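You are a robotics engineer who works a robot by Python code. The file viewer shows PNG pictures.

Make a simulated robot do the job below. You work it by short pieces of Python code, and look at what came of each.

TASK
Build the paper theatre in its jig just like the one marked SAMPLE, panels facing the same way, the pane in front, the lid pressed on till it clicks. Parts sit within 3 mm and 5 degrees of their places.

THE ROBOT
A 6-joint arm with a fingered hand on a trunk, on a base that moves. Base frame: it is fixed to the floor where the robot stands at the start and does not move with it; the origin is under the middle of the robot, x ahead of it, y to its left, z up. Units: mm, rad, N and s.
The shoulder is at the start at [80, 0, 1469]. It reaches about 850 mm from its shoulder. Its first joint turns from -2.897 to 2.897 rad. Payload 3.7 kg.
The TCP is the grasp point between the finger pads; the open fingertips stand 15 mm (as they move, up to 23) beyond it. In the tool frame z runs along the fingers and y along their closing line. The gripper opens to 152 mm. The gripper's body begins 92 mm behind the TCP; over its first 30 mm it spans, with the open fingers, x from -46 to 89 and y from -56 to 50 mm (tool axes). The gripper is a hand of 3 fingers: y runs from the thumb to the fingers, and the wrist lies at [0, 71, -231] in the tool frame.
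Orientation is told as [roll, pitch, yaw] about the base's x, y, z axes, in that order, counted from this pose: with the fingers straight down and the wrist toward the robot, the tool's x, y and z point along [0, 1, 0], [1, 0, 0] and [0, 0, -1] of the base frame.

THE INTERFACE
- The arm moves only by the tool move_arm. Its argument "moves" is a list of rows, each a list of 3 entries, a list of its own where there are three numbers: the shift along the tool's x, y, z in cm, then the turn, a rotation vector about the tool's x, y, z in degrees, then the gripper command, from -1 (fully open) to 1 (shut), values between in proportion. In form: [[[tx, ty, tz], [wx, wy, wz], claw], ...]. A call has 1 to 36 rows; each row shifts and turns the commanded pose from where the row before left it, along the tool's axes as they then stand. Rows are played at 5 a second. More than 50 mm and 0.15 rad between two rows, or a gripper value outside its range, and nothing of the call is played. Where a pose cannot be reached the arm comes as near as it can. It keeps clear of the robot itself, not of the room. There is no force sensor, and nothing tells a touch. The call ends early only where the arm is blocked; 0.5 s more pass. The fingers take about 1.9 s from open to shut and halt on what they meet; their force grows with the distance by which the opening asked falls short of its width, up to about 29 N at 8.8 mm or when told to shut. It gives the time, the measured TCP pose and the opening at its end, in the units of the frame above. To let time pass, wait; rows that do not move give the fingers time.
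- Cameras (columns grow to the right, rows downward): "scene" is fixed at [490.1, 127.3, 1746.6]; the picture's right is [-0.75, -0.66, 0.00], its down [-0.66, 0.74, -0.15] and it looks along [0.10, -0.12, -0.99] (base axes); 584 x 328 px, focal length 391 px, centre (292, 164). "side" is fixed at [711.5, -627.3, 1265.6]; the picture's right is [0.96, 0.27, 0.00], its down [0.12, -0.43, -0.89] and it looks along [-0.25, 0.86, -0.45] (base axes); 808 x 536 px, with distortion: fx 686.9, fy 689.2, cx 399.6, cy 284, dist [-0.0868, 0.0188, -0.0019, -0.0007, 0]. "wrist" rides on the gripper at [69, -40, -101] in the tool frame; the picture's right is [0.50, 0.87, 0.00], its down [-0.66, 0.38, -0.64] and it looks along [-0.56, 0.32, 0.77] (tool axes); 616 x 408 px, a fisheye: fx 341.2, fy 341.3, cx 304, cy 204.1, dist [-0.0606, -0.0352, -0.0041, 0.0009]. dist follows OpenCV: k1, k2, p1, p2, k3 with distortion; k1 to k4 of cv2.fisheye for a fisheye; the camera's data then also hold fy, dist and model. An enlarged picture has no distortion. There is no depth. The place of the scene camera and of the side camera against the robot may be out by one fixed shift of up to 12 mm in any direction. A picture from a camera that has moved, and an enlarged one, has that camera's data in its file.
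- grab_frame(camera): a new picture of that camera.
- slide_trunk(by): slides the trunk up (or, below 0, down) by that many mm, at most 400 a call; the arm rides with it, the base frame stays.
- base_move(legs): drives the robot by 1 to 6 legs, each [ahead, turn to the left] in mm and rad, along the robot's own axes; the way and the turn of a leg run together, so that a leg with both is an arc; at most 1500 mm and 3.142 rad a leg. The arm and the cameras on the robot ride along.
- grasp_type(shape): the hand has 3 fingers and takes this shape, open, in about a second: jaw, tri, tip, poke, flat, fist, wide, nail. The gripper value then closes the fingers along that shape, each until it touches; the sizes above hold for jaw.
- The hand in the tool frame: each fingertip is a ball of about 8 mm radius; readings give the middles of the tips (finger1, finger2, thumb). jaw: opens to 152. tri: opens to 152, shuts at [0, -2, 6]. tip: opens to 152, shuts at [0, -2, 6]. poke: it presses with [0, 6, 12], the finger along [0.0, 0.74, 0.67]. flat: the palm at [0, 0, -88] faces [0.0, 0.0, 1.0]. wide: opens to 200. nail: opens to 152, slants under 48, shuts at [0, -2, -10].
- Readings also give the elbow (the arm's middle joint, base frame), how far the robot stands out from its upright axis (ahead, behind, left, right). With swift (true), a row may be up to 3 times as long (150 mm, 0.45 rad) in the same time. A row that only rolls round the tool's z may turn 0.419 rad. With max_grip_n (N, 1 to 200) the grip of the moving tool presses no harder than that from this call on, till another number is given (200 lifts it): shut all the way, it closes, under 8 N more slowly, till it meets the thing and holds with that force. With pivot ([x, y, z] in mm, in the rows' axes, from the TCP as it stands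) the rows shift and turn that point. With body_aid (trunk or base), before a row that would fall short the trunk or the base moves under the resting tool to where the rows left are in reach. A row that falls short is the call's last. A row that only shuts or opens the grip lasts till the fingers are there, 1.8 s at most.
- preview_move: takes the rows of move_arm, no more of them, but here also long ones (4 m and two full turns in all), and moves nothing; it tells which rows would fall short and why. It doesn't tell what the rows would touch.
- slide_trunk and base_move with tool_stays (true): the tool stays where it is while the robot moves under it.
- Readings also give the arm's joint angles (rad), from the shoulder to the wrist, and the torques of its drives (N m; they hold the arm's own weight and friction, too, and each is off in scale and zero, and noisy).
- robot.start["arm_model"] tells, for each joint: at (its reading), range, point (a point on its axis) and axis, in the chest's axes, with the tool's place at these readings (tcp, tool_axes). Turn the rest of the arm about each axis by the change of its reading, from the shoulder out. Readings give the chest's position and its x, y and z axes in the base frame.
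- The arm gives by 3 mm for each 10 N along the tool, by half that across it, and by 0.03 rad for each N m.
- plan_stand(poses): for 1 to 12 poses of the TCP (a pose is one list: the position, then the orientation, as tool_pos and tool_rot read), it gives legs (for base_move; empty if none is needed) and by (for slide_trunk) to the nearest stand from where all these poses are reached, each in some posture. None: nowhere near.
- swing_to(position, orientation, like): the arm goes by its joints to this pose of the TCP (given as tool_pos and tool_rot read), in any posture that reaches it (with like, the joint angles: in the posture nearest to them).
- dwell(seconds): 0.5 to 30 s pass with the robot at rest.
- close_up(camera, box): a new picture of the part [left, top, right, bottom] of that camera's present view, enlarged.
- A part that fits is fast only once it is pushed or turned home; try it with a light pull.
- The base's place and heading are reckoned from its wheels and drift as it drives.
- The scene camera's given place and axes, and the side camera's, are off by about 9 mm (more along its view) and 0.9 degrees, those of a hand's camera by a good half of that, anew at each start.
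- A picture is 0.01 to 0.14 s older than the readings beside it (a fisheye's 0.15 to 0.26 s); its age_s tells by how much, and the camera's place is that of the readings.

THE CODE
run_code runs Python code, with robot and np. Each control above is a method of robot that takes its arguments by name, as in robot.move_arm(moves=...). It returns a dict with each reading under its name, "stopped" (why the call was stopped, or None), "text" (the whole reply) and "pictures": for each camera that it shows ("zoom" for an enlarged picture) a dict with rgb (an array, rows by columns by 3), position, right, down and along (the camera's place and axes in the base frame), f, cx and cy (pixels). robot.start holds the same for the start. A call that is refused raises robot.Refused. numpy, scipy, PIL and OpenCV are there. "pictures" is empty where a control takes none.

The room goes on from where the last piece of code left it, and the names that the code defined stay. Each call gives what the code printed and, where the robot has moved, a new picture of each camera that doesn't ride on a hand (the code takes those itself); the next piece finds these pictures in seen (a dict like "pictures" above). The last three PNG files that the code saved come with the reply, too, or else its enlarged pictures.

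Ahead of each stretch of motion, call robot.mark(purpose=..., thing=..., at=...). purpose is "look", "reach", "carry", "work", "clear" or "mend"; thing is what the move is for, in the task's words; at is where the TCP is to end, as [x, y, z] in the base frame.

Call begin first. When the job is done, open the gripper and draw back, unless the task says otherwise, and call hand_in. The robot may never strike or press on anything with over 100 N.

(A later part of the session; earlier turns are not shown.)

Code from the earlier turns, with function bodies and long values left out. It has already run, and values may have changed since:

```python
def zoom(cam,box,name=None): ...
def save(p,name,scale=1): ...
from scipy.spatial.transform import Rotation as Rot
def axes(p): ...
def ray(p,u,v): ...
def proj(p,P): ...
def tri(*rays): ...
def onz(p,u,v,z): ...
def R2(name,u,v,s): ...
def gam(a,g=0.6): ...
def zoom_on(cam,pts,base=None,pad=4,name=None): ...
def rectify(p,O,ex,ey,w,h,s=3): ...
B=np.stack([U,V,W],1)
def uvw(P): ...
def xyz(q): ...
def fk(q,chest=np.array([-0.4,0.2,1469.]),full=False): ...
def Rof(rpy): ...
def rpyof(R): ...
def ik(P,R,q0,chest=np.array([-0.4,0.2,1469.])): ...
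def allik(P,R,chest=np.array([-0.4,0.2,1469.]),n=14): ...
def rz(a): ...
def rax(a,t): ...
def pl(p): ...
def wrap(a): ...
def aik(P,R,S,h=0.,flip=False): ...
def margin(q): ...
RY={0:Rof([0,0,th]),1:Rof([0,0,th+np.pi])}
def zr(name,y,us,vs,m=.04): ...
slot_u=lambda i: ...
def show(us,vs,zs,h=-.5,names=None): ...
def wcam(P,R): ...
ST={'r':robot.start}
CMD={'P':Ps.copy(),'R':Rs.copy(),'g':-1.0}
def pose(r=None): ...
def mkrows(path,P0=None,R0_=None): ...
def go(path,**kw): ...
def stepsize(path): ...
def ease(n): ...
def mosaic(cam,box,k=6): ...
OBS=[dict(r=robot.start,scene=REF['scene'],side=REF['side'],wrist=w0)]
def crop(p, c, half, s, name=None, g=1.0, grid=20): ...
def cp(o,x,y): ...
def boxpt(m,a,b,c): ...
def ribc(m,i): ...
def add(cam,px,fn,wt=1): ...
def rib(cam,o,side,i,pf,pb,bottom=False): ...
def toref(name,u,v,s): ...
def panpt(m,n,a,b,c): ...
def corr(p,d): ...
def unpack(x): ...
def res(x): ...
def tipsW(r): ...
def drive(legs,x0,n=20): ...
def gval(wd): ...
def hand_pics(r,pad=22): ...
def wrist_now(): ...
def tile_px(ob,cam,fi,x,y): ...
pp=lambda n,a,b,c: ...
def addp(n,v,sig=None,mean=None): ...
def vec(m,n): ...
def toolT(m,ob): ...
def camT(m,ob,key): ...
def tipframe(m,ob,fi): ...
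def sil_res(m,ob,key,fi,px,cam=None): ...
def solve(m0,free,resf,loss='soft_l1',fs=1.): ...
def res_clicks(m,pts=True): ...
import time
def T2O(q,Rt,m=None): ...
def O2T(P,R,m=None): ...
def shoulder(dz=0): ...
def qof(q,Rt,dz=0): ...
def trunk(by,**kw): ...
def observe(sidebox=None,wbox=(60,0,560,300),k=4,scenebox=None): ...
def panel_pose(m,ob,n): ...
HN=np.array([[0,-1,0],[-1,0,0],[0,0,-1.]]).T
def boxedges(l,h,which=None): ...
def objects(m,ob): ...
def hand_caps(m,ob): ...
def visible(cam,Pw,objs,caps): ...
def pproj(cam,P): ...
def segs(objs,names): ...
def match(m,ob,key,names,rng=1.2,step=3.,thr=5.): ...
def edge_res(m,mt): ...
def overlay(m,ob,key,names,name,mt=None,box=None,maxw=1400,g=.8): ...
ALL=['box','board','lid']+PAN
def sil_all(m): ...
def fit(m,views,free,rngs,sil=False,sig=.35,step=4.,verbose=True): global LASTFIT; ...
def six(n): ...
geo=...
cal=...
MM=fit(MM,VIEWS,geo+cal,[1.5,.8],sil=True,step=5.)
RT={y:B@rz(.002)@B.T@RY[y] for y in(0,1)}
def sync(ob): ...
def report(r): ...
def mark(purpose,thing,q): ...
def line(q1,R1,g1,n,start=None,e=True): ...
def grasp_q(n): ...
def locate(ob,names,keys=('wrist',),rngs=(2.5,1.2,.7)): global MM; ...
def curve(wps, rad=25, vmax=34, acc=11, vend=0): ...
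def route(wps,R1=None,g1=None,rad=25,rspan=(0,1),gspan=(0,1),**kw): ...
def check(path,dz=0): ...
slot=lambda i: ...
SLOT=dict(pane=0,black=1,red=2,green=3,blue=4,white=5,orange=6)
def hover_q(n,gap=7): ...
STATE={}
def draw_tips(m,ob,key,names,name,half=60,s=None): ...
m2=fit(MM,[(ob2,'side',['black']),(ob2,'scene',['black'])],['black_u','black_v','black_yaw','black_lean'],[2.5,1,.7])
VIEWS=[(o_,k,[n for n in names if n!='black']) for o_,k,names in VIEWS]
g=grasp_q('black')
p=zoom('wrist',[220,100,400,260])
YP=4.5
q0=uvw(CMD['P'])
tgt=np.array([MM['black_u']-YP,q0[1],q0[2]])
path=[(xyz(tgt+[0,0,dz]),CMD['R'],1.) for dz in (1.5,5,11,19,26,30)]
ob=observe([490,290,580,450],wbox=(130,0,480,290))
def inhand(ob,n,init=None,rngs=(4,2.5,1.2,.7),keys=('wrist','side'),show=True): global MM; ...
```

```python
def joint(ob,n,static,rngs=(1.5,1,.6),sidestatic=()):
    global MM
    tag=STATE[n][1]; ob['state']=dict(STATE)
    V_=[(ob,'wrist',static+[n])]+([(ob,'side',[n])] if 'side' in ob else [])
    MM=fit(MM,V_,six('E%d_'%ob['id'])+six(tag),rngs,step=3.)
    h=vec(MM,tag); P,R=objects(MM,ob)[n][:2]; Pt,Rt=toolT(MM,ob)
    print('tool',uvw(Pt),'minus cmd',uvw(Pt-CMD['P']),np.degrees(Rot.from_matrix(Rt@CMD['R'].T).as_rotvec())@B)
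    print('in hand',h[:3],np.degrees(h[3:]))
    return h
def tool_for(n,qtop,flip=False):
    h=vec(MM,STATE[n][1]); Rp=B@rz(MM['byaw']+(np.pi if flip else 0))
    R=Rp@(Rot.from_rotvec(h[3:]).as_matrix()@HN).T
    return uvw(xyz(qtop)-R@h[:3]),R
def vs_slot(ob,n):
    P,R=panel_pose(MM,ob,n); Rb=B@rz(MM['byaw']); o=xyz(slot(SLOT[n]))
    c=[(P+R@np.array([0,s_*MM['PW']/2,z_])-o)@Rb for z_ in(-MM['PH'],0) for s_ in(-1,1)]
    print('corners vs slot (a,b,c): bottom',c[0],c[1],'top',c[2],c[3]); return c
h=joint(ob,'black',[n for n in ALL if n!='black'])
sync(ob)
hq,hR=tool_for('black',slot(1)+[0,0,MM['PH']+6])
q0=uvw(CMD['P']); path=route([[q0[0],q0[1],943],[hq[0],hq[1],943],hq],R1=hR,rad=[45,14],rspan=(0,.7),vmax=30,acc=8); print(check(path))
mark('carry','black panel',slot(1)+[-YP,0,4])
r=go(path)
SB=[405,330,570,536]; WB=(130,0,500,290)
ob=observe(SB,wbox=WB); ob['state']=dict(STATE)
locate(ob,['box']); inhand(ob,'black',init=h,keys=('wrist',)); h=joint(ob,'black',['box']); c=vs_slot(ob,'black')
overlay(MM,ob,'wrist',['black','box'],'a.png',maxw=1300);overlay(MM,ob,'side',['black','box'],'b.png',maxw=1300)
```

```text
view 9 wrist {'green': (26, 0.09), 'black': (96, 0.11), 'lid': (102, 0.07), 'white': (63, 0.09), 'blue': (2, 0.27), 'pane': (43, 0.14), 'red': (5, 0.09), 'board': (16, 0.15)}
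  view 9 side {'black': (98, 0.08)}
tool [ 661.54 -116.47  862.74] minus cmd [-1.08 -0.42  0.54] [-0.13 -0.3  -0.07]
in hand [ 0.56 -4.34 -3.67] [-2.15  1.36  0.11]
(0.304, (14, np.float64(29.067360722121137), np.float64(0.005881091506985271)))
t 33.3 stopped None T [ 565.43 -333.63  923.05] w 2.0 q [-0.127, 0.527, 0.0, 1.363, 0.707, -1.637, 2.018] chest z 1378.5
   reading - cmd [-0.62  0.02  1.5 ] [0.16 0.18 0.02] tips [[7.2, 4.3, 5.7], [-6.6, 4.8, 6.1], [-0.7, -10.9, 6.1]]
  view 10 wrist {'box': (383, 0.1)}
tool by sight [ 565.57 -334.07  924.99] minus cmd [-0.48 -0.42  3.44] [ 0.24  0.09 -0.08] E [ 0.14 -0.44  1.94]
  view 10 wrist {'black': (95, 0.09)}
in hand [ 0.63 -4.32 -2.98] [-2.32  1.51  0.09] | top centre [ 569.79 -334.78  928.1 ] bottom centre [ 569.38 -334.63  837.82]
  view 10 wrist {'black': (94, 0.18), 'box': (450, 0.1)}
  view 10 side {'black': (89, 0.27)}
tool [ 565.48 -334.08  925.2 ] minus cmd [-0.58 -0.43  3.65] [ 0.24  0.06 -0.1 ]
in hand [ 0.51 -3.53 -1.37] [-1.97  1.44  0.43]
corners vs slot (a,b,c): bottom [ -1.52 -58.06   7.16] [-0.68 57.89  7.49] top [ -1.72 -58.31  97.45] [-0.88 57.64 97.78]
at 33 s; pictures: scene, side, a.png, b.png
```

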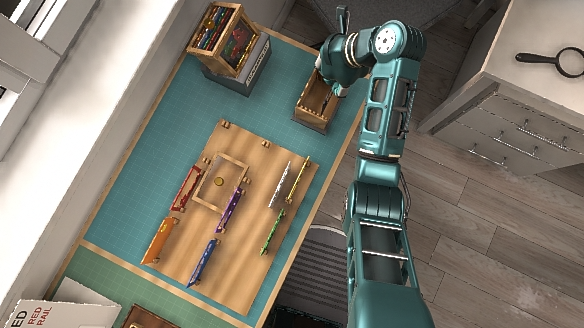

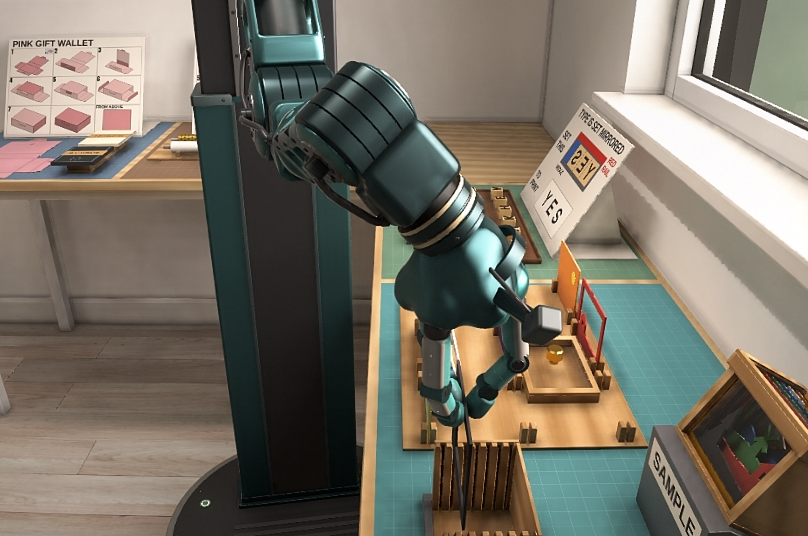

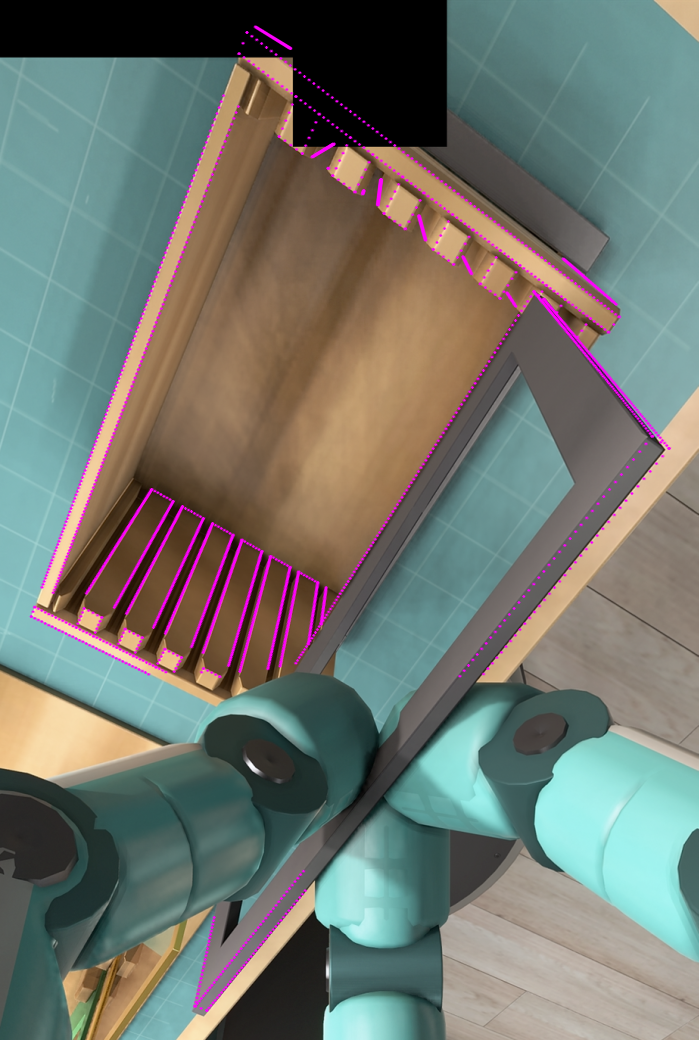

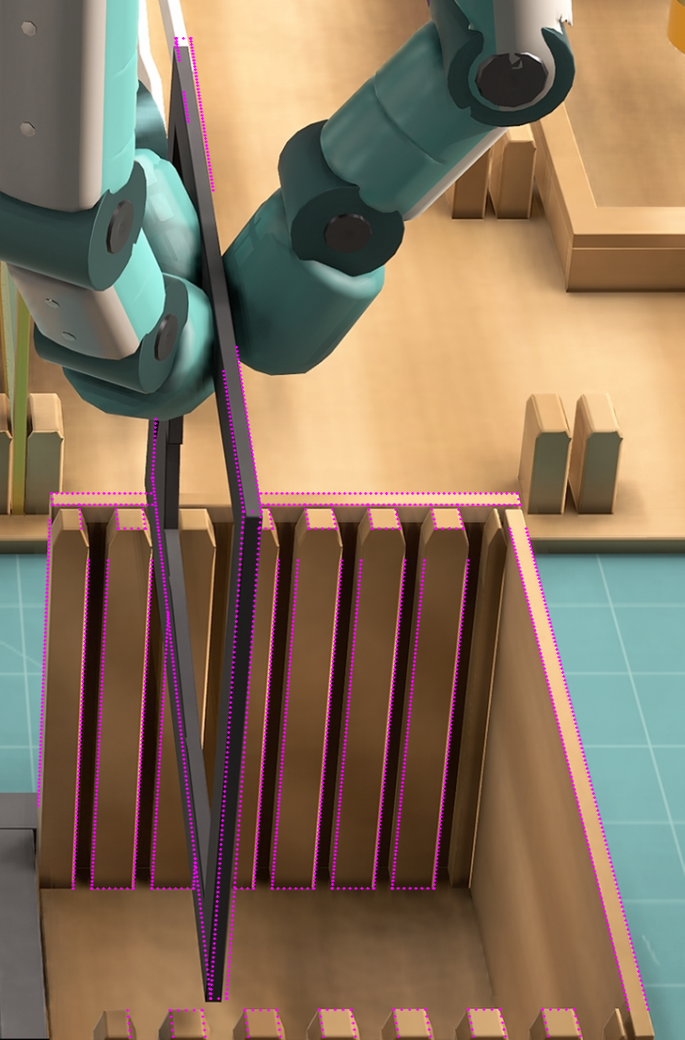

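```python
_camT=camT
def camT(m,ob,key):
    c=_camT(m,ob,key); k='w' if key.startswith('w') else key[:2]
    if key!='wfull':
        c['cx']=c['cx']+m.get('cx_'+k,0)*c['f']; c['cy']=c['cy']+m.get('cy_'+k,0)*c['f']; c['f']=c['f']*(1+m.get('f_'+k,0))
    return c
for k in('w','si','sc'):
    addp('f_'+k,0.,.01);addp('cx_'+k,0.,.01);addp('cy_'+k,0.,.01)
# side-only estimate of the panel, for comparison
tag=STATE['black'][1]
ms=fit(MM,[(ob,'side',['black'])],[tag+'1',tag+'3',tag+'5'],[2,1,.6],step=3.); mk=MM; MM=ms; vs_slot(ob,'black'); MM=mk
notb=[n for n in ALL if n!='black']
VV=VIEWS+[(OBS[6],'wrist',['box']),(OBS[8],'wrist',ALL),(OBS[9],'wrist',ALL),(OBS[9],'side',['black']),(OBS[10],'wrist',['box','black']),(OBS[10],'side',['box','black'])]
geo2=[g_ for g_ in geo if not g_.startswith('black')]
free=geo2+['black_u','black_v']+cal+sum([six('E%d_'%i) for i in(6,8,9,10)],[])+six('H9_')+six('H10_')+[a+k for k in('w','si','sc') for a in('f_','cx_','cy_')]
t0=time.time();M3=fit(MM,VV,free,[1.2,.7],sil=True,step=6.);print(time.time()-t0)
print({k:round(float(M3[k]),4) for k in free if k[0]!='E'}); print([uvw(vec(M3,'E%d_'%i)[:3]) for i in(3,4,6,8,9,10)])
mk=MM;MM=M3;vs_slot(ob,'black');MM=mk
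```

```text
view 10 side {'black': (101, 0.03)}
corners vs slot (a,b,c): bottom [ -2.34 -58.07   7.16] [-2.25 57.88  7.48] top [ -1.51 -58.31  97.45] [-1.42 57.64 97.76]
  view 0 scene {'green': (57, 0.05), 'box': (382, 0.06), 'lid': (94, 0.1), 'white': (63, 0.06), 'blue': (67, 0.05), 'pane': (72, 0.04), 'orange': (88, 0.05), 'red': (80, 0.05), 'board': (76, 0.1)}
  view 0 side {'green': (75, 0.1), 'box': (312, 0.04), 'lid': (85, 0.2), 'white': (108, 0.07), 'blue': (84, 0.06), 'pane': (95, 0.1), 'orange': (85, 0.03), 'red': (87, 0.04), 'board': (71, 0.08)}
  view 1 wrist {'box': (327, 0.1)}
  view 3 wrist {'green': (41, 0.09), 'box': (56, 0.05), 'lid': (85, 0.11), 'white': (81, 0.1), 'blue': (41, 0.12), 'pane': (48, 0.19), 'red': (61, 0.04), 'board': (45, 0.11)}
  view 4 wrist {'green': (28, 0.03), 'box': (84, 0.13), 'lid': (72, 0.1), 'white': (64, 0.05), 'blue': (20, 0.09), 'pane': (54, 0.09), 'red': (33, 0.04), 'board': (38, 0.04)}
  view 6 wrist {'box': (306, 0.05)}
  view 8 wrist {'black': (79, 0.08), 'lid': (54, 0.1), 'white': (34, 0.03), 'blue': (1, 0.06), 'pane': (9, 0.09), 'board': (12, 0.06)}
  view 9 wrist {'green': (18, 0.07), 'black': (71, 0.11), 'lid': (70, 0.07), 'white': (45, 0.08), 'blue': (1, 0.53), 'pane': (31, 0.17), 'red': (3, 0.13), 'board': (16, 0.1)}
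  view 9 side {'black': (70, 0.1)}
  view 10 wrist {'black': (68, 0.19), 'box': (269, 0.05)}
  view 10 side {'black': (68, 0.08), 'box': (259, 0.04)}
131.0298891067505
{'bu': 551.2119, 'bv': -334.6929, 'bz': 829.8153, 'byaw': 0.0018, 'D': 81.5421, 'Wo': 62.6968, 'Wi': 59.5006, 'Wr': 53.2905, 'p': 10.9674, 'a0': 7.8456, 'rt': 2.3518, 'rw': 3.8455, 'H': 83.6598, 'PW': 115.8047, 'PH': 90.0524, 'zb': 745.9434, 't': 2.3469, 'tb': 2.8901, 'tb0': 0.05, 'Wu': 63.7906, 't_pane': 2.4744, 'bd_u0': 522.1872, 'bd_u1': 805.8267, 'bd_v0': -184.6952, 'bd_v1': 224.0031, 'bd_yaw': 0.0016, 'lid_u': 723.8753, 'lid_v': -35.065, 'lid_z': 762.9963, 'lid_yaw': 0.0026, 'LD': 44.9085, 'LW': 67.7615, 'LB': 8.068, 'LH': 16.8445, 'white_u': 583.768, 'white_v': -90.3661, 'white_yaw': 0.0277, 'white_lean': 0.0014, 'pane_u': 551.9992, 'pane_v': -120.1967, 'pane_yaw': 0.0016, 'pane_lean': -0.0039, 'green_u': 551.5616, 'green_v': 14.5642, 'green_yaw': 0.0008, 'green_lean': 0.0003, 'red_u': 781.1511, 'red_v': 14.9143, 'red_yaw': -0.0005, 'red_lean': -0.0006, 'blue_u': 666.1308, 'blue_v': 149.5032, 'blue_yaw': 0.0004, 'blue_lean': 0.001, 'orange_u': 780.9539, 'orange_v': 149.7872, 'orange_yaw': 0.0002, 'orange_lean': 0.0011, 'black_u': 666.5721, 'black_v': -118.1601, 'scene0': 1.1022, 'scene1': -0.4938, 'scene2': -17.1535, 'scene3': 0.0009, 'scene4': -0.0118, 'scene5': 0.0112, 'side0': -3.0572, 'side1': 8.073, 'side2': -4.656, 'side3': -0.0023, 'side4': -0.0095, 'side5': -0.0057, 'X0': -5.1186, 'X1': -4.8662, 'X2': 7.8308, 'X3': 0.0014, 'X4': 0.003, 'X5': -0.0037, 'GA0': 7.5355, 'GA1': 8.3569, 'GA2': 0.3348, 'GA3': -0.0007, 'GA4': 0.0004, 'GA5': 0.033, 'Rc': 10.4686, 'rf': 8.6194, 'fe': 8.4947, 'fn': 2.4958, 'al152': -0.1616, 'al39': 0.5363, 'H9_0': 0.3427, 'H9_1': -4.405, 'H9_2': -3.812, 'H9_3': -0.0377,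 'H9_4': 0.0234, 'H9_5': 0.0017, 'H10_0': 0.2805, 'H10_1': -3.4548, 'H10_2': -0.9471, 'H10_3': -0.0438, 'H10_4': 0.0248, 'H10_5': 0.0032, 'f_w': -0.0013, 'cx_w': 0.0006, 'cy_w': -0.0021, 'f_si': -0.0016, 'cx_si': -0.0001, 'cy_si': 0.0006, 'f_sc': 0.0043, 'cx_sc': -0.0014, 'cy_sc': 0.0012}
[array([0.25, 0.38, 0.11]), array([-0.47, -0.2 , -0.29]), array([-0.03,  0.18,  0.89]), array([-0.98,  0.23, -0.57]), array([ 0.55, -0.87, -1.44]), array([0.69, 0.28, 1.55])]
corners vs slot (a,b,c): bottom [ -2.24 -57.85   6.27] [-1.86 57.95  6.52] top [ -1.51 -58.05  96.32] [-1.13 57.76 96.57]
at 33 s; pictures: none, as the robot has not moved
```

```python
r=robot.grab_frame(camera='wrist'); print(r['text'], r['pictures']['wrist']['age_s'], {k:v for k,v in r.items() if k not in('pictures','text')})
ob=observe(SB,wbox=WB); ob['state']=dict(STATE)
locate(ob,['box']); inhand(ob,'black',init=vec(MM,'H9_'),keys=('wrist',)); vs_slot(ob,'black'); h=joint(ob,'black',['box']); c=vs_slot(ob,'black')
print(np.abs(ob['wfull']['rgb'].astype(int)-OBS[10]['wfull']['rgb']).mean())
```

```text
taken 0.194 {'stopped': None, 'taken': ''}
  view 11 wrist {'box': (382, 0.1)}
tool by sight [ 565.58 -334.05  924.97] minus cmd [-0.48 -0.4   3.42] [ 0.23  0.09 -0.09] E [ 0.14 -0.42  1.92]
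  view 11 wrist {'black': (95, 0.09)}
in hand [ 0.63 -4.32 -2.98] [-2.32  1.51  0.09] | top centre [ 569.79 -334.76  928.08] bottom centre [ 569.39 -334.63  837.79]
corners vs slot (a,b,c): bottom [ -0.94 -58.33   8.64] [-0.8  57.62  8.8 ] top [ -0.54 -58.46  98.93] [-0.4  57.49 99.09]
  view 11 wrist {'black': (94, 0.17), 'box': (450, 0.1)}
  view 11 side {'black': (89, 0.25)}
tool [ 565.47 -334.07  925.19] minus cmd [-0.58 -0.42  3.64] [ 0.23  0.05 -0.09]
in hand [ 0.49 -3.52 -1.37] [-1.95  1.47  0.4 ]
corners vs slot (a,b,c): bottom [ -1.47 -58.09   7.18] [-0.68 57.86  7.44] top [ -1.71 -58.28  97.47] [-0.91 57.66 97.73]
2.712816187080893
at 33 s; pictures: 286_zoom.png, 287_zoom.png, 288_zoom.png
```

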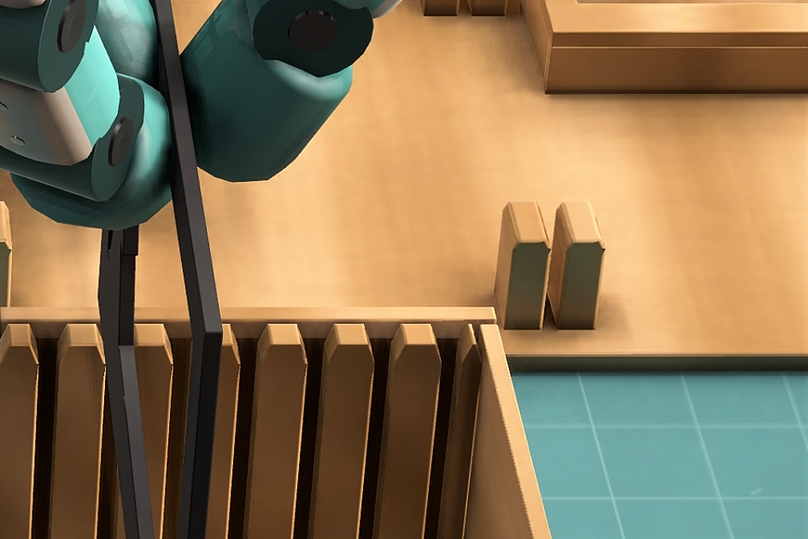

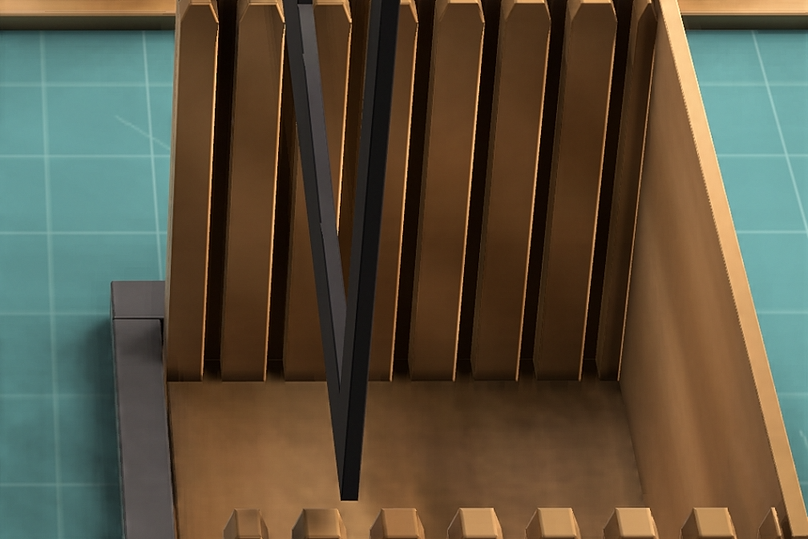

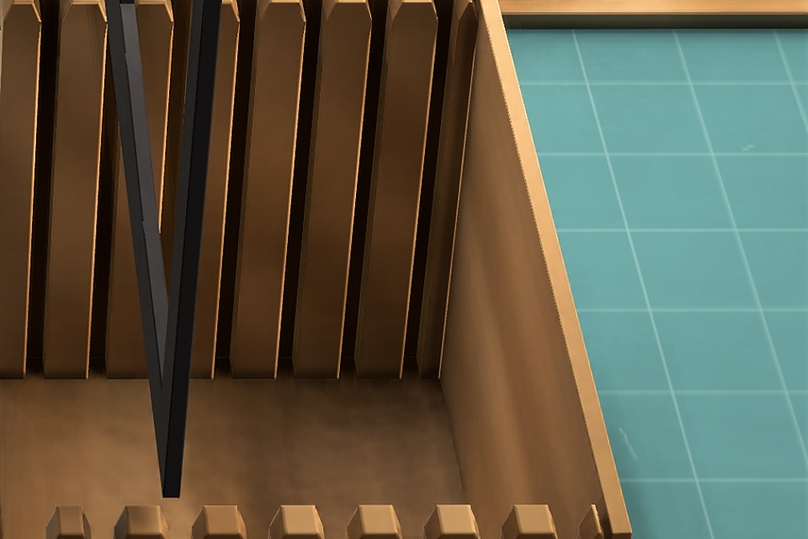

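```python
r=robot.dwell(seconds=0.5); report(r)
ob=observe(SB,wbox=WB); ob['state']=dict(STATE)
locate(ob,['box']); inhand(ob,'black',init=vec(MM,'H9_'),keys=('wrist',)); vs_slot(ob,'black'); h=joint(ob,'black',['box']); c=vs_slot(ob,'black')
overlay(MM,ob,'side',['black','box'],'b.png',maxw=1000)
```

```text
t 33.8 stopped None T [ 565.7  -333.8   923.45] w 2.0 q [-0.127, 0.525, 0.0, 1.367, 0.707, -1.637, 2.018] chest z 1378.5
   reading - cmd [-0.36 -0.15  1.9 ] [ 0.1   0.   -0.04] tips [[7.2, 4.3, 5.7], [-6.6, 4.8, 6.1], [-0.7, -10.9, 6.1]]
  view 12 wrist {'box': (376, 0.1)}
tool by sight [ 564.88 -333.74  922.47] minus cmd [-1.18 -0.09  0.92] [ 0.13  0.07 -0.14] E [-0.82  0.06 -0.98]
  view 12 wrist {'black': (95, 0.09)}
in hand [ 0.63 -4.31 -2.96] [-2.29  1.49  0.11] | top centre [ 569.08 -334.44  925.56] bottom centre [ 568.76 -334.46  835.27]
corners vs slot (a,b,c): bottom [ -1.64 -58.15   6.21] [-1.35 57.8   6.2 ] top [ -1.32 -58.14  96.5 ] [-1.03 57.81 96.48]
  view 12 wrist {'black': (94, 0.1), 'box': (448, 0.1)}
  view 12 side {'black': (110, 0.04)}
tool [ 564.92 -333.72  922.49] minus cmd [-1.14 -0.07  0.95] [ 0.12  0.09 -0.15]
in hand [ 0.53 -4.37 -3.01] [-2.58  1.56  0.1 ]
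corners vs slot (a,b,c): bottom [ -2.04 -58.15   6.37] [-1.76 57.8   6.2 ] top [ -1.22 -58.02  96.65] [-0.94 57.93 96.49]
at 34 s; pictures: scene, side, b.png
```

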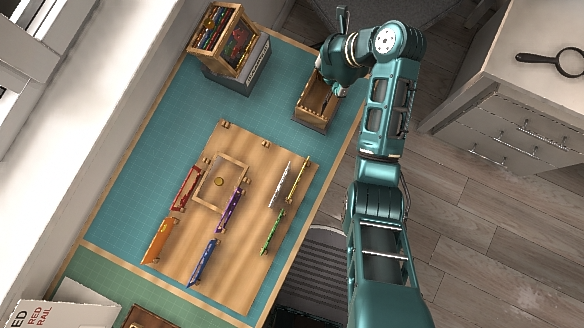

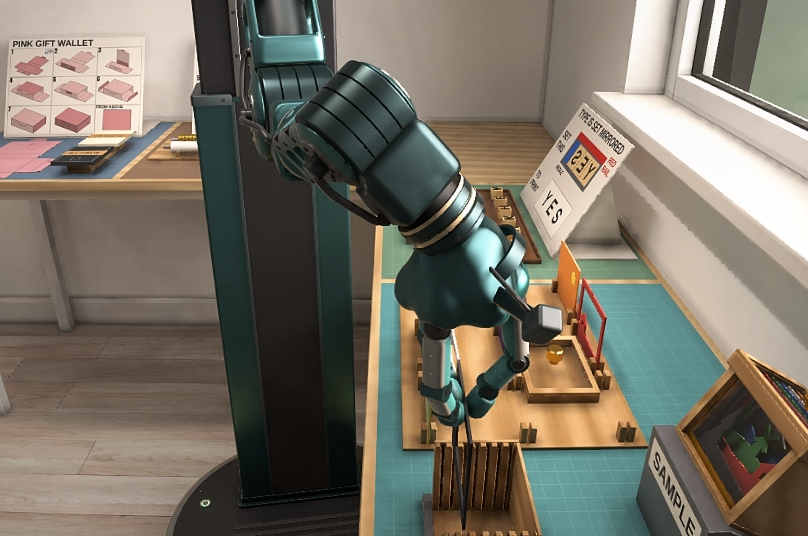

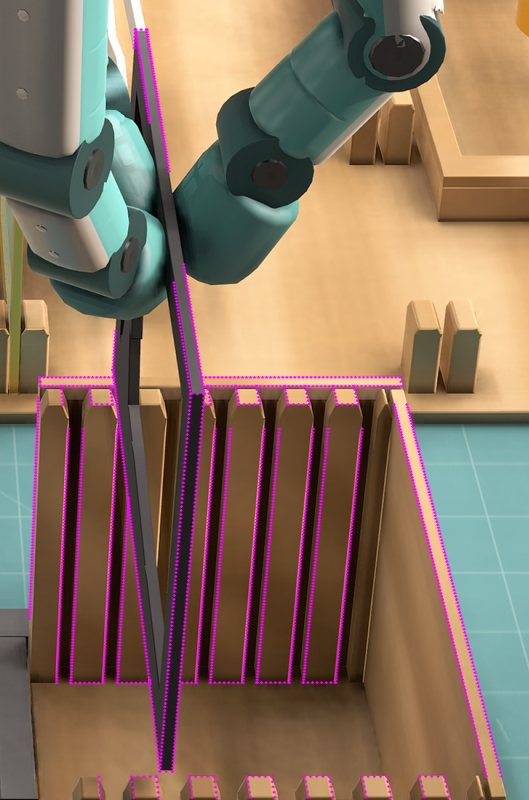

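```python
def hold(path,n=2): return path+[path[-1]]*n
def enter(ob,n,depth=8,flip=False,ua=0.):
    sync(ob); P,R=panel_pose(MM,ob,n); gap=(P-R[:,2]*MM['PH'])[2]-MM['bz']
    zs=[min(gap-1,4.5),2,-2,-depth*.7,-depth] if gap>3.5 else [min(gap,2),0,-depth*.5,-depth]
    path=[]
    for z in zs:
        q,Rt=tool_for(n,slot(SLOT[n])+[ua,0,MM['PH']+z],flip); path.append((xyz(q),Rt,1.))
    return go(hold(path))
def measure(n,static=['box'],sb=None):
    h0=vec(MM,STATE[n][1]); ob=observe(sb or SB,wbox=WB); ob['state']=dict(STATE)
    locate(ob,static); inhand(ob,n,init=h0,keys=('wrist',)); joint(ob,n,static); vs_slot(ob,n); return ob
r=enter(ob,'black')
ob=measure('black')
overlay(MM,ob,'wrist',['black','box'],'a.png',maxw=1100); save(ob['side'],'b.png',.7)
```

```text
t 35.3 stopped None T [ 566.66 -334.04  907.25] w 2.0 q [-0.124, 0.524, 0.0, 1.311, 0.716, -1.6, 1.974] chest z 1378.5
   reading - cmd [ 0.64 -0.36 -0.92] [0.02 0.03 0.49] tips [[7.2, 4.3, 5.7], [-6.6, 4.8, 6.1], [-0.7, -10.9, 6.1]]
  view 13 wrist {'box': (344, 0.09)}
tool by sight [ 565.66 -334.1   907.35] minus cmd [-0.37 -0.43 -0.82] [0.09 0.06 0.41] E [-1.   -0.06  0.1 ]
  view 13 wrist {'black': (94, 0.06)}
in hand [ 0.61 -4.25 -2.98] [-2.38  1.35  0.22] | top centre [ 569.78 -334.75  910.49] bottom centre [ 570.01 -334.27  820.21]
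  view 13 wrist {'black': (94, 0.05), 'box': (408, 0.09)}
  view 13 side {'black': (99, 0.06)}
tool [ 565.66 -334.08  907.41] minus cmd [-0.36 -0.41 -0.77] [0.08 0.06 0.4 ]
in hand [ 0.5  -4.27 -3.06] [-2.4   1.45  0.21]
corners vs slot (a,b,c): bottom [  0.02 -58.03  -8.91] [-0.56 57.92 -8.53] top [ -0.16 -58.33  81.37] [-0.74 57.62 81.76]
at 35 s; pictures: scene, side, a.png, b.png
```

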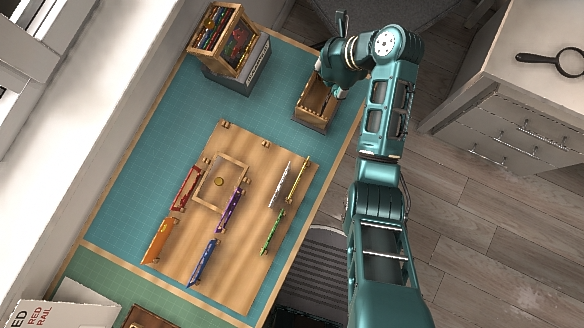

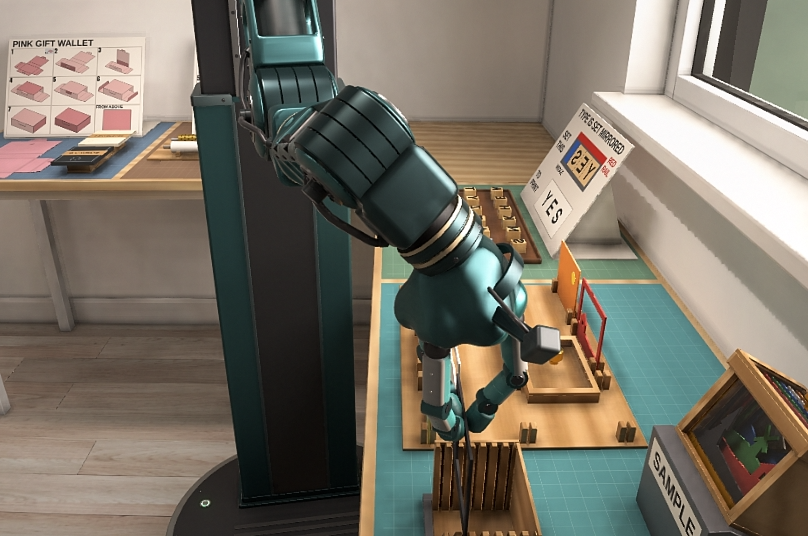

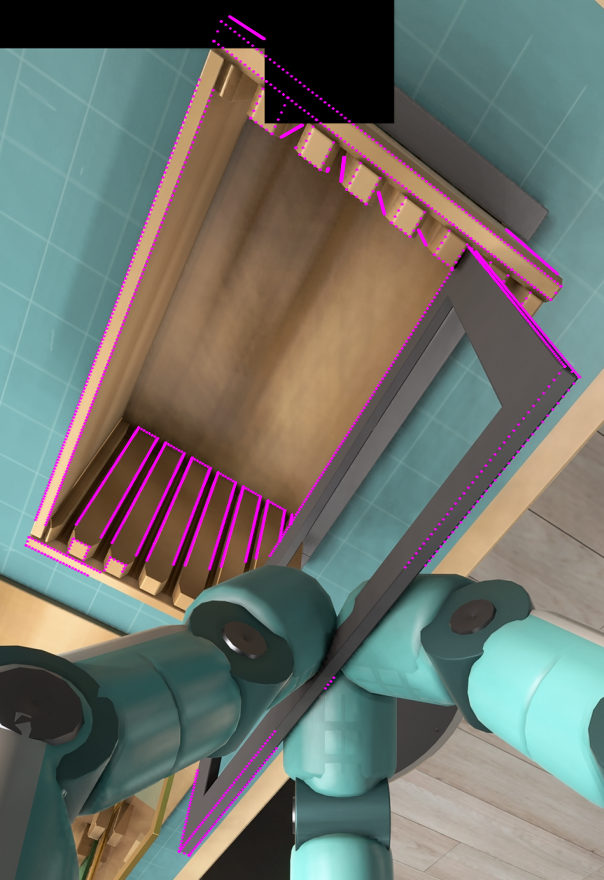

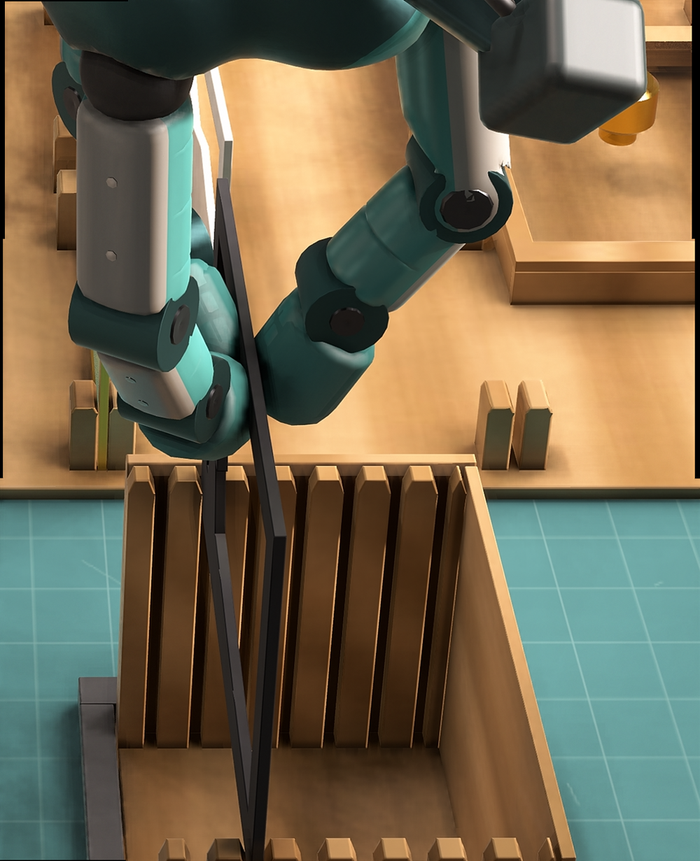

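```python
def lower(ob,n,ztcp=None,flip=False,gap=1.2):
    sync(ob); q,Rt=tool_for(n,slot(SLOT[n])+[0,0,MM['PH']-MM['H']+gap],flip)
    if ztcp is not None: q[2]=max(q[2],ztcp)
    mark('carry',n+(' panel' if n!='pane' else ''),q)
    r=go(route([q],R1=Rt,rspan=(0,.3),vmax=14,acc=6)); return q
q=lower(ob,'black')
STATE['black']=('slot',1)
for j in range(6): addp('Sblack%d'%j,0.,1. if j<3 else .01)
mark('clear','black panel',q+[0,0,45])
r=go([(CMD['P'],CMD['R'],gval(26))])
def Rg(n,y=1): return B@rz(MM[n+'_yaw'])@B.T@RY[y]
YP=3.7; ZG=833.0
g=grasp_q('white'); mark('reach','white panel',g)
q0=uvw(CMD['P']); path=route([[q0[0],q0[1],880],[g[0],g[1],880],g+[0,0,27]],R1=Rg('white'),rad=[28,18],rspan=(.2,.8)); print(check(path))
r=go(hold(path))
ob=observe([405,290,570,536],wbox=(130,0,480,290)); ob['state']=dict(STATE); locate(ob,[n for n in ALL if n!='black'])
overlay(MM,ob,'wrist',ALL,'a.png',maxw=1100); overlay(MM,ob,'side',['black','white'],'b.png',maxw=1100)
```

```text
t 37.2 stopped None T [ 566.46 -333.85  833.75] w 2.2 q [-0.126, 0.524, 0.0, 1.03, 0.73, -1.381, 1.796] chest z 1378.6
   reading - cmd [ 0.35 -0.13  0.25] [ 0.3  -0.15 -0.18] tips [[7.0, 4.6, 5.7], [-5.2, 3.5, 6.0], [-0.7, -10.9, 6.1]]
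t 38.2 stopped None T [ 566.48 -333.76  833.95] w 26.1 q [-0.126, 0.524, 0.0, 1.031, 0.73, -1.381, 1.798] chest z 1378.5
   reading - cmd [ 0.38 -0.04  0.45] [ 0.3  -0.15 -0.18] tips [[18.9, 11.2, 6.4], [-18.8, 11.0, 6.6], [-0.3, -21.4, 6.2]]
(0.408, (12, np.float64(30.801181466892615), np.float64(0.00943960237539007)))
t 41.2 stopped None T [581.67 -88.88 859.27] w 25.7 q [-0.525, -0.127, 0.0, 2.039, 0.532, -1.45, 2.304] chest z 1378.5
   reading - cmd [ 1.3   0.44 -0.73] [ 0.03  0.08 -0.15] tips [[18.9, 11.2, 6.4], [-17.7, 11.0, 6.1], [0.5, -21.0, 5.9]]
  view 14 wrist {'green': (52, 0.11), 'lid': (46, 0.13), 'white': (98, 0.07), 'pane': (63, 0.04), 'board': (14, 0.13)}
tool by sight [582.15 -88.77 859.  ] minus cmd [ 1.78  0.54 -1.  ] [ 0.09  0.16 -0.29] E [ 0.48  0.11 -0.27]
at 41 s; pictures: scene, side, a.png, b.png
```

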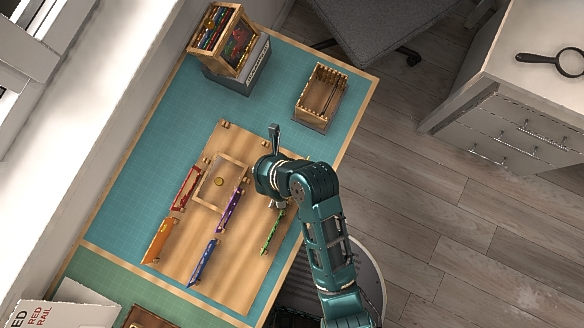

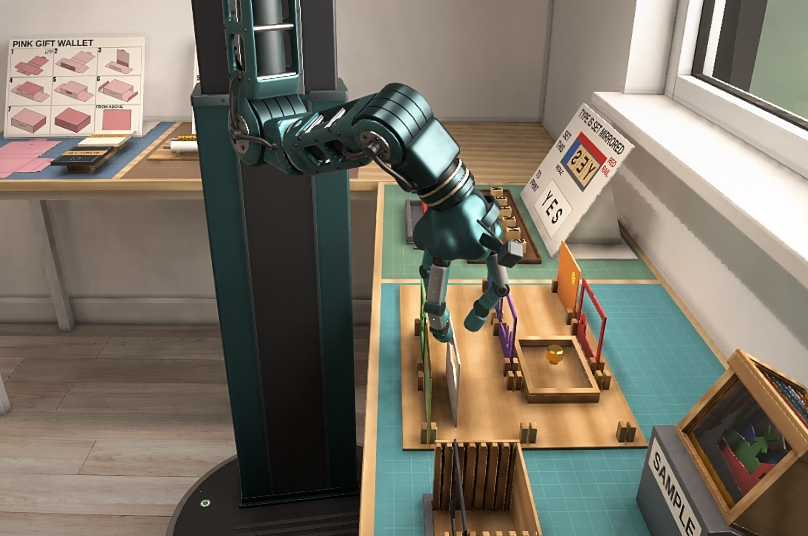

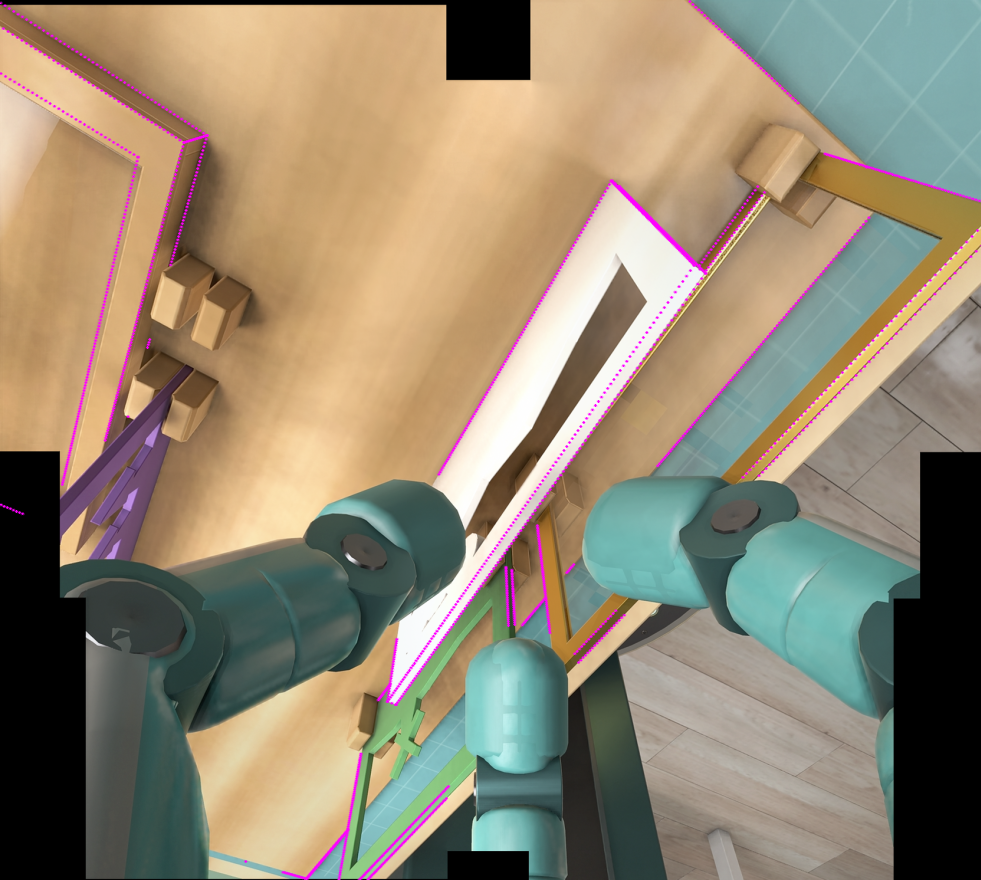

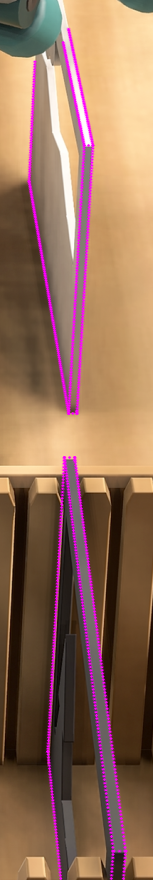

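```python
def descend(ob,n,y=1):
    sync(ob); g=grasp_q(n); q0=uvw(CMD['P']); dz=q0[2]-g[2]
    path=[(xyz(g+[0,0,dz*f]),Rg(n,y),CMD['g']) for f in (.8,.5,.2,0)]
    return go(hold(path,1))
r=descend(ob,'white')
r=robot.dwell(seconds=.5); ST['r']=r
ob=observe([405,300,500,440],wbox=(130,0,480,290)); ob['state']=dict(STATE); locate(ob,[n for n in ALL if n!='black'])
overlay(MM,ob,'wrist',ALL,'a.png',maxw=1000); save(ob['side'],'b.png')
```

```text
t 42.3 stopped None T [579.43 -89.54 832.37] w 25.7 q [-0.515, -0.143, 0.0, 1.951, 0.548, -1.367, 2.232] chest z 1378.5
   reading - cmd [-0.94 -0.22 -0.63] [-0.25 -0.27  0.19] tips [[18.9, 11.2, 6.4], [-17.7, 11.0, 6.1], [0.5, -21.0, 5.9]]
  view 15 wrist {'green': (10, 0.17), 'lid': (37, 0.11), 'white': (107, 0.08), 'pane': (44, 0.11), 'board': (9, 0.19)}
tool by sight [579.6  -90.35 832.96] minus cmd [-0.77 -1.04 -0.04] [-0.26 -0.19  0.17] E [ 0.05 -0.47  0.1 ]
at 43 s; pictures: scene, side, a.png, b.png
```

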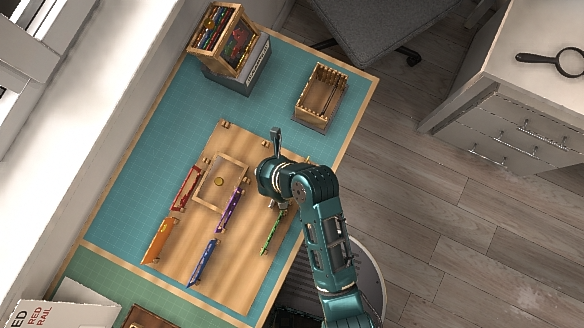

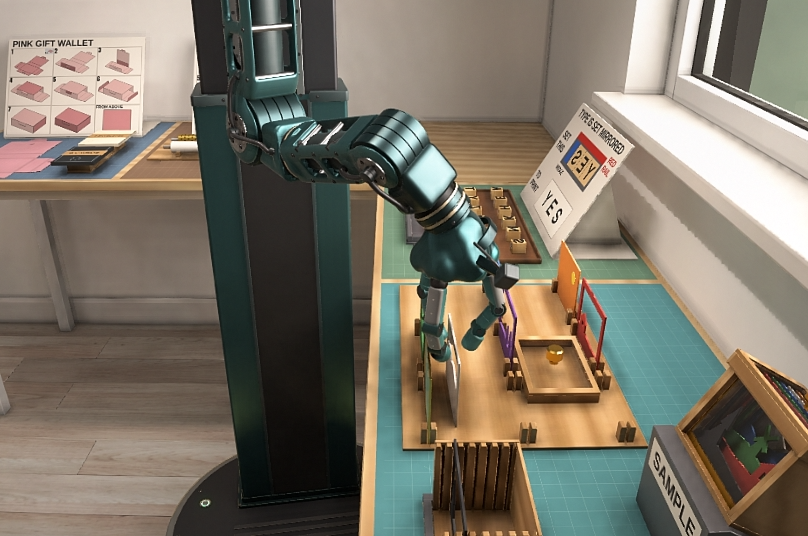

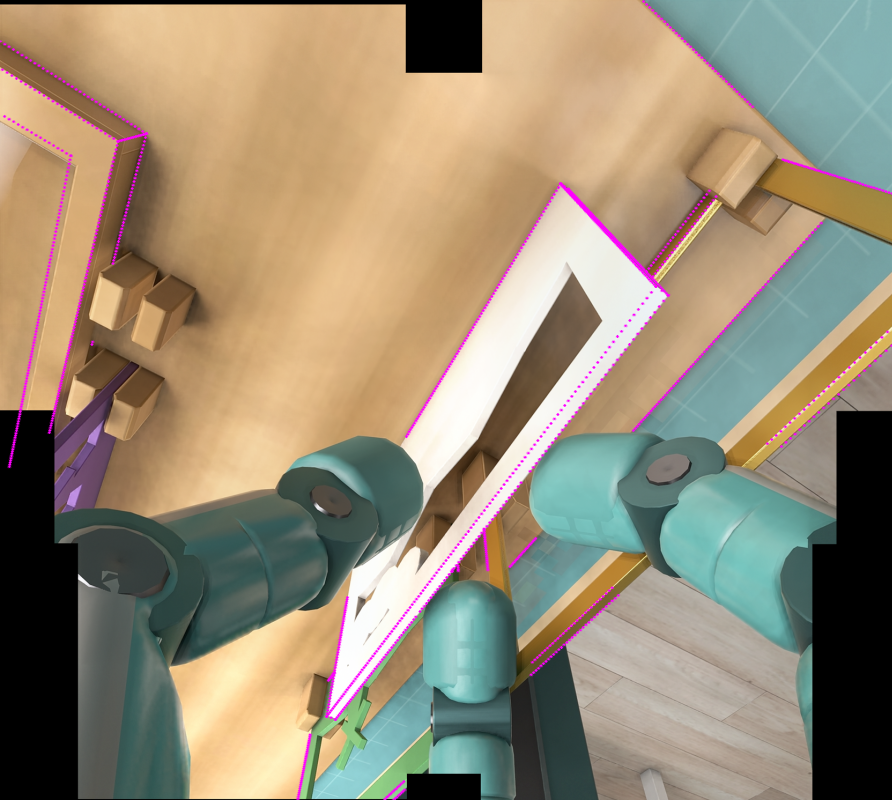

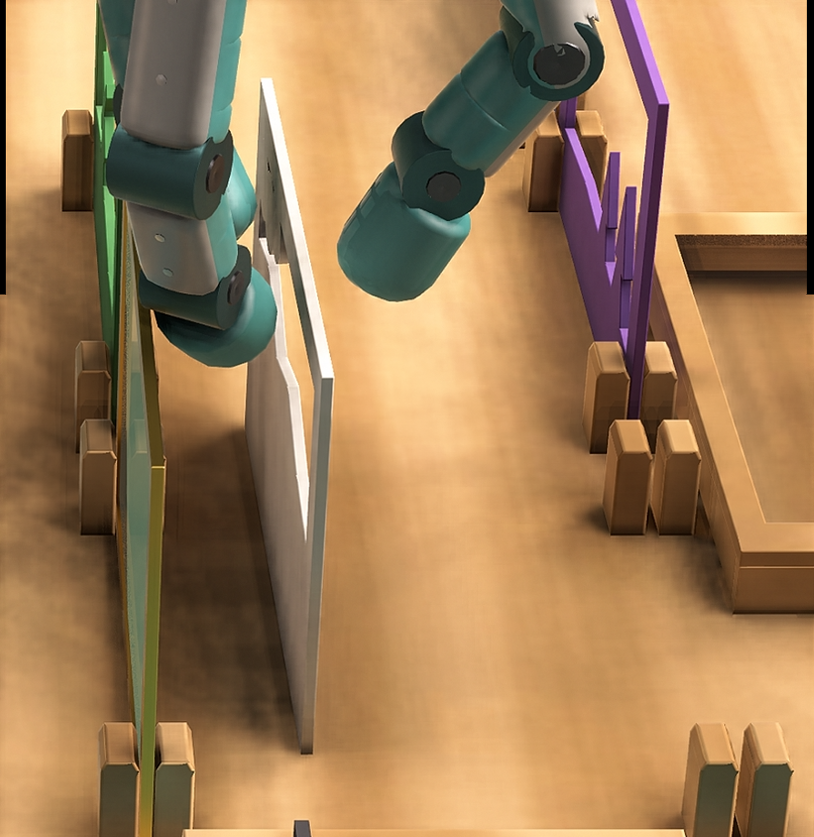

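```python
def grip_lift(n,du=0.,lifts=(1.5,5,11,19,26,30),static=None,sb=None,force=6):
    q0=uvw(CMD['P']); mark('reach',n+(' panel' if n!='pane' else ''),q0)
    r=go([(CMD['P'],CMD['R'],1.0)],max_grip_n=force)
    mark('carry',n+(' panel' if n!='pane' else ''),slot(SLOT[n])+[-YP,0,15])
    r=go(hold([(xyz(q0+[du,0,dz]),CMD['R'],1.) for dz in lifts]))
    ob=observe(sb,wbox=(130,0,500,290)); STATE[n]='gone'; ob['state']=dict(STATE)
    static=static or [k for k in ALL if k!=n and k not in STATE]
    locate(ob,static); inhand(ob,n,keys=('wrist',)); joint(ob,n,static); return ob
ob=grip_lift('white',lifts=(1.5,5,10,14),sb=[405,280,500,440])
overlay(MM,ob,'wrist',['white'],'a.png',maxw=1000); save(ob['side'],'b.png',.8)
```

```text
t 44.1 stopped None T [578.43 -89.81 833.07] w 2.0 q [-0.515, -0.143, 0.0, 1.953, 0.548, -1.367, 2.232] chest z 1378.5
   reading - cmd [-1.94 -0.49  0.07] [-0.25 -0.27  0.19] tips [[8.5, 5.0, 6.6], [-6.8, 3.7, 6.9], [-0.1, -12.1, 6.8]]
t 45.8 stopped None T [579.92 -90.08 847.37] w 1.6 q [-0.518, -0.138, 0.0, 2.004, 0.541, -1.412, 2.264] chest z 1378.5
   reading - cmd [-0.45 -0.77  0.37] [-0.42 -0.16  0.3 ] tips [[6.5, 4.5, 6.0], [-6.5, 3.8, 6.1], [-0.1, -10.2, 6.6]]
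  view 16 wrist {'lid': (45, 0.07), 'green': (25, 0.14), 'pane': (75, 0.08), 'board': (11, 0.21)}
tool by sight [580.44 -89.72 847.53] minus cmd [ 0.07 -0.4   0.53] [-0.38 -0.19  0.24] E [0.53 0.36 0.17]
  view 16 wrist {'white': (74, 0.14)}
in hand [-0.99 -3.87 -2.46] [-0.12 -1.63  0.24] | top centre [584.27 -88.59 850.  ] bottom centre [584.3  -86.63 759.73]
  view 16 wrist {'green': (23, 0.18), 'lid': (45, 0.09), 'white': (73, 0.13), 'pane': (55, 0.07), 'board': (11, 0.15)}
  view 16 side {'white': (53, 0.1)}
tool [580.47 -89.72 847.62] minus cmd [ 0.11 -0.41  0.62] [-0.36 -0.15  0.23]
in hand [-0.94 -3.99 -2.64] [-0.37 -1.75  0.49]
at 46 s; pictures: scene, side, a.png, b.png
```

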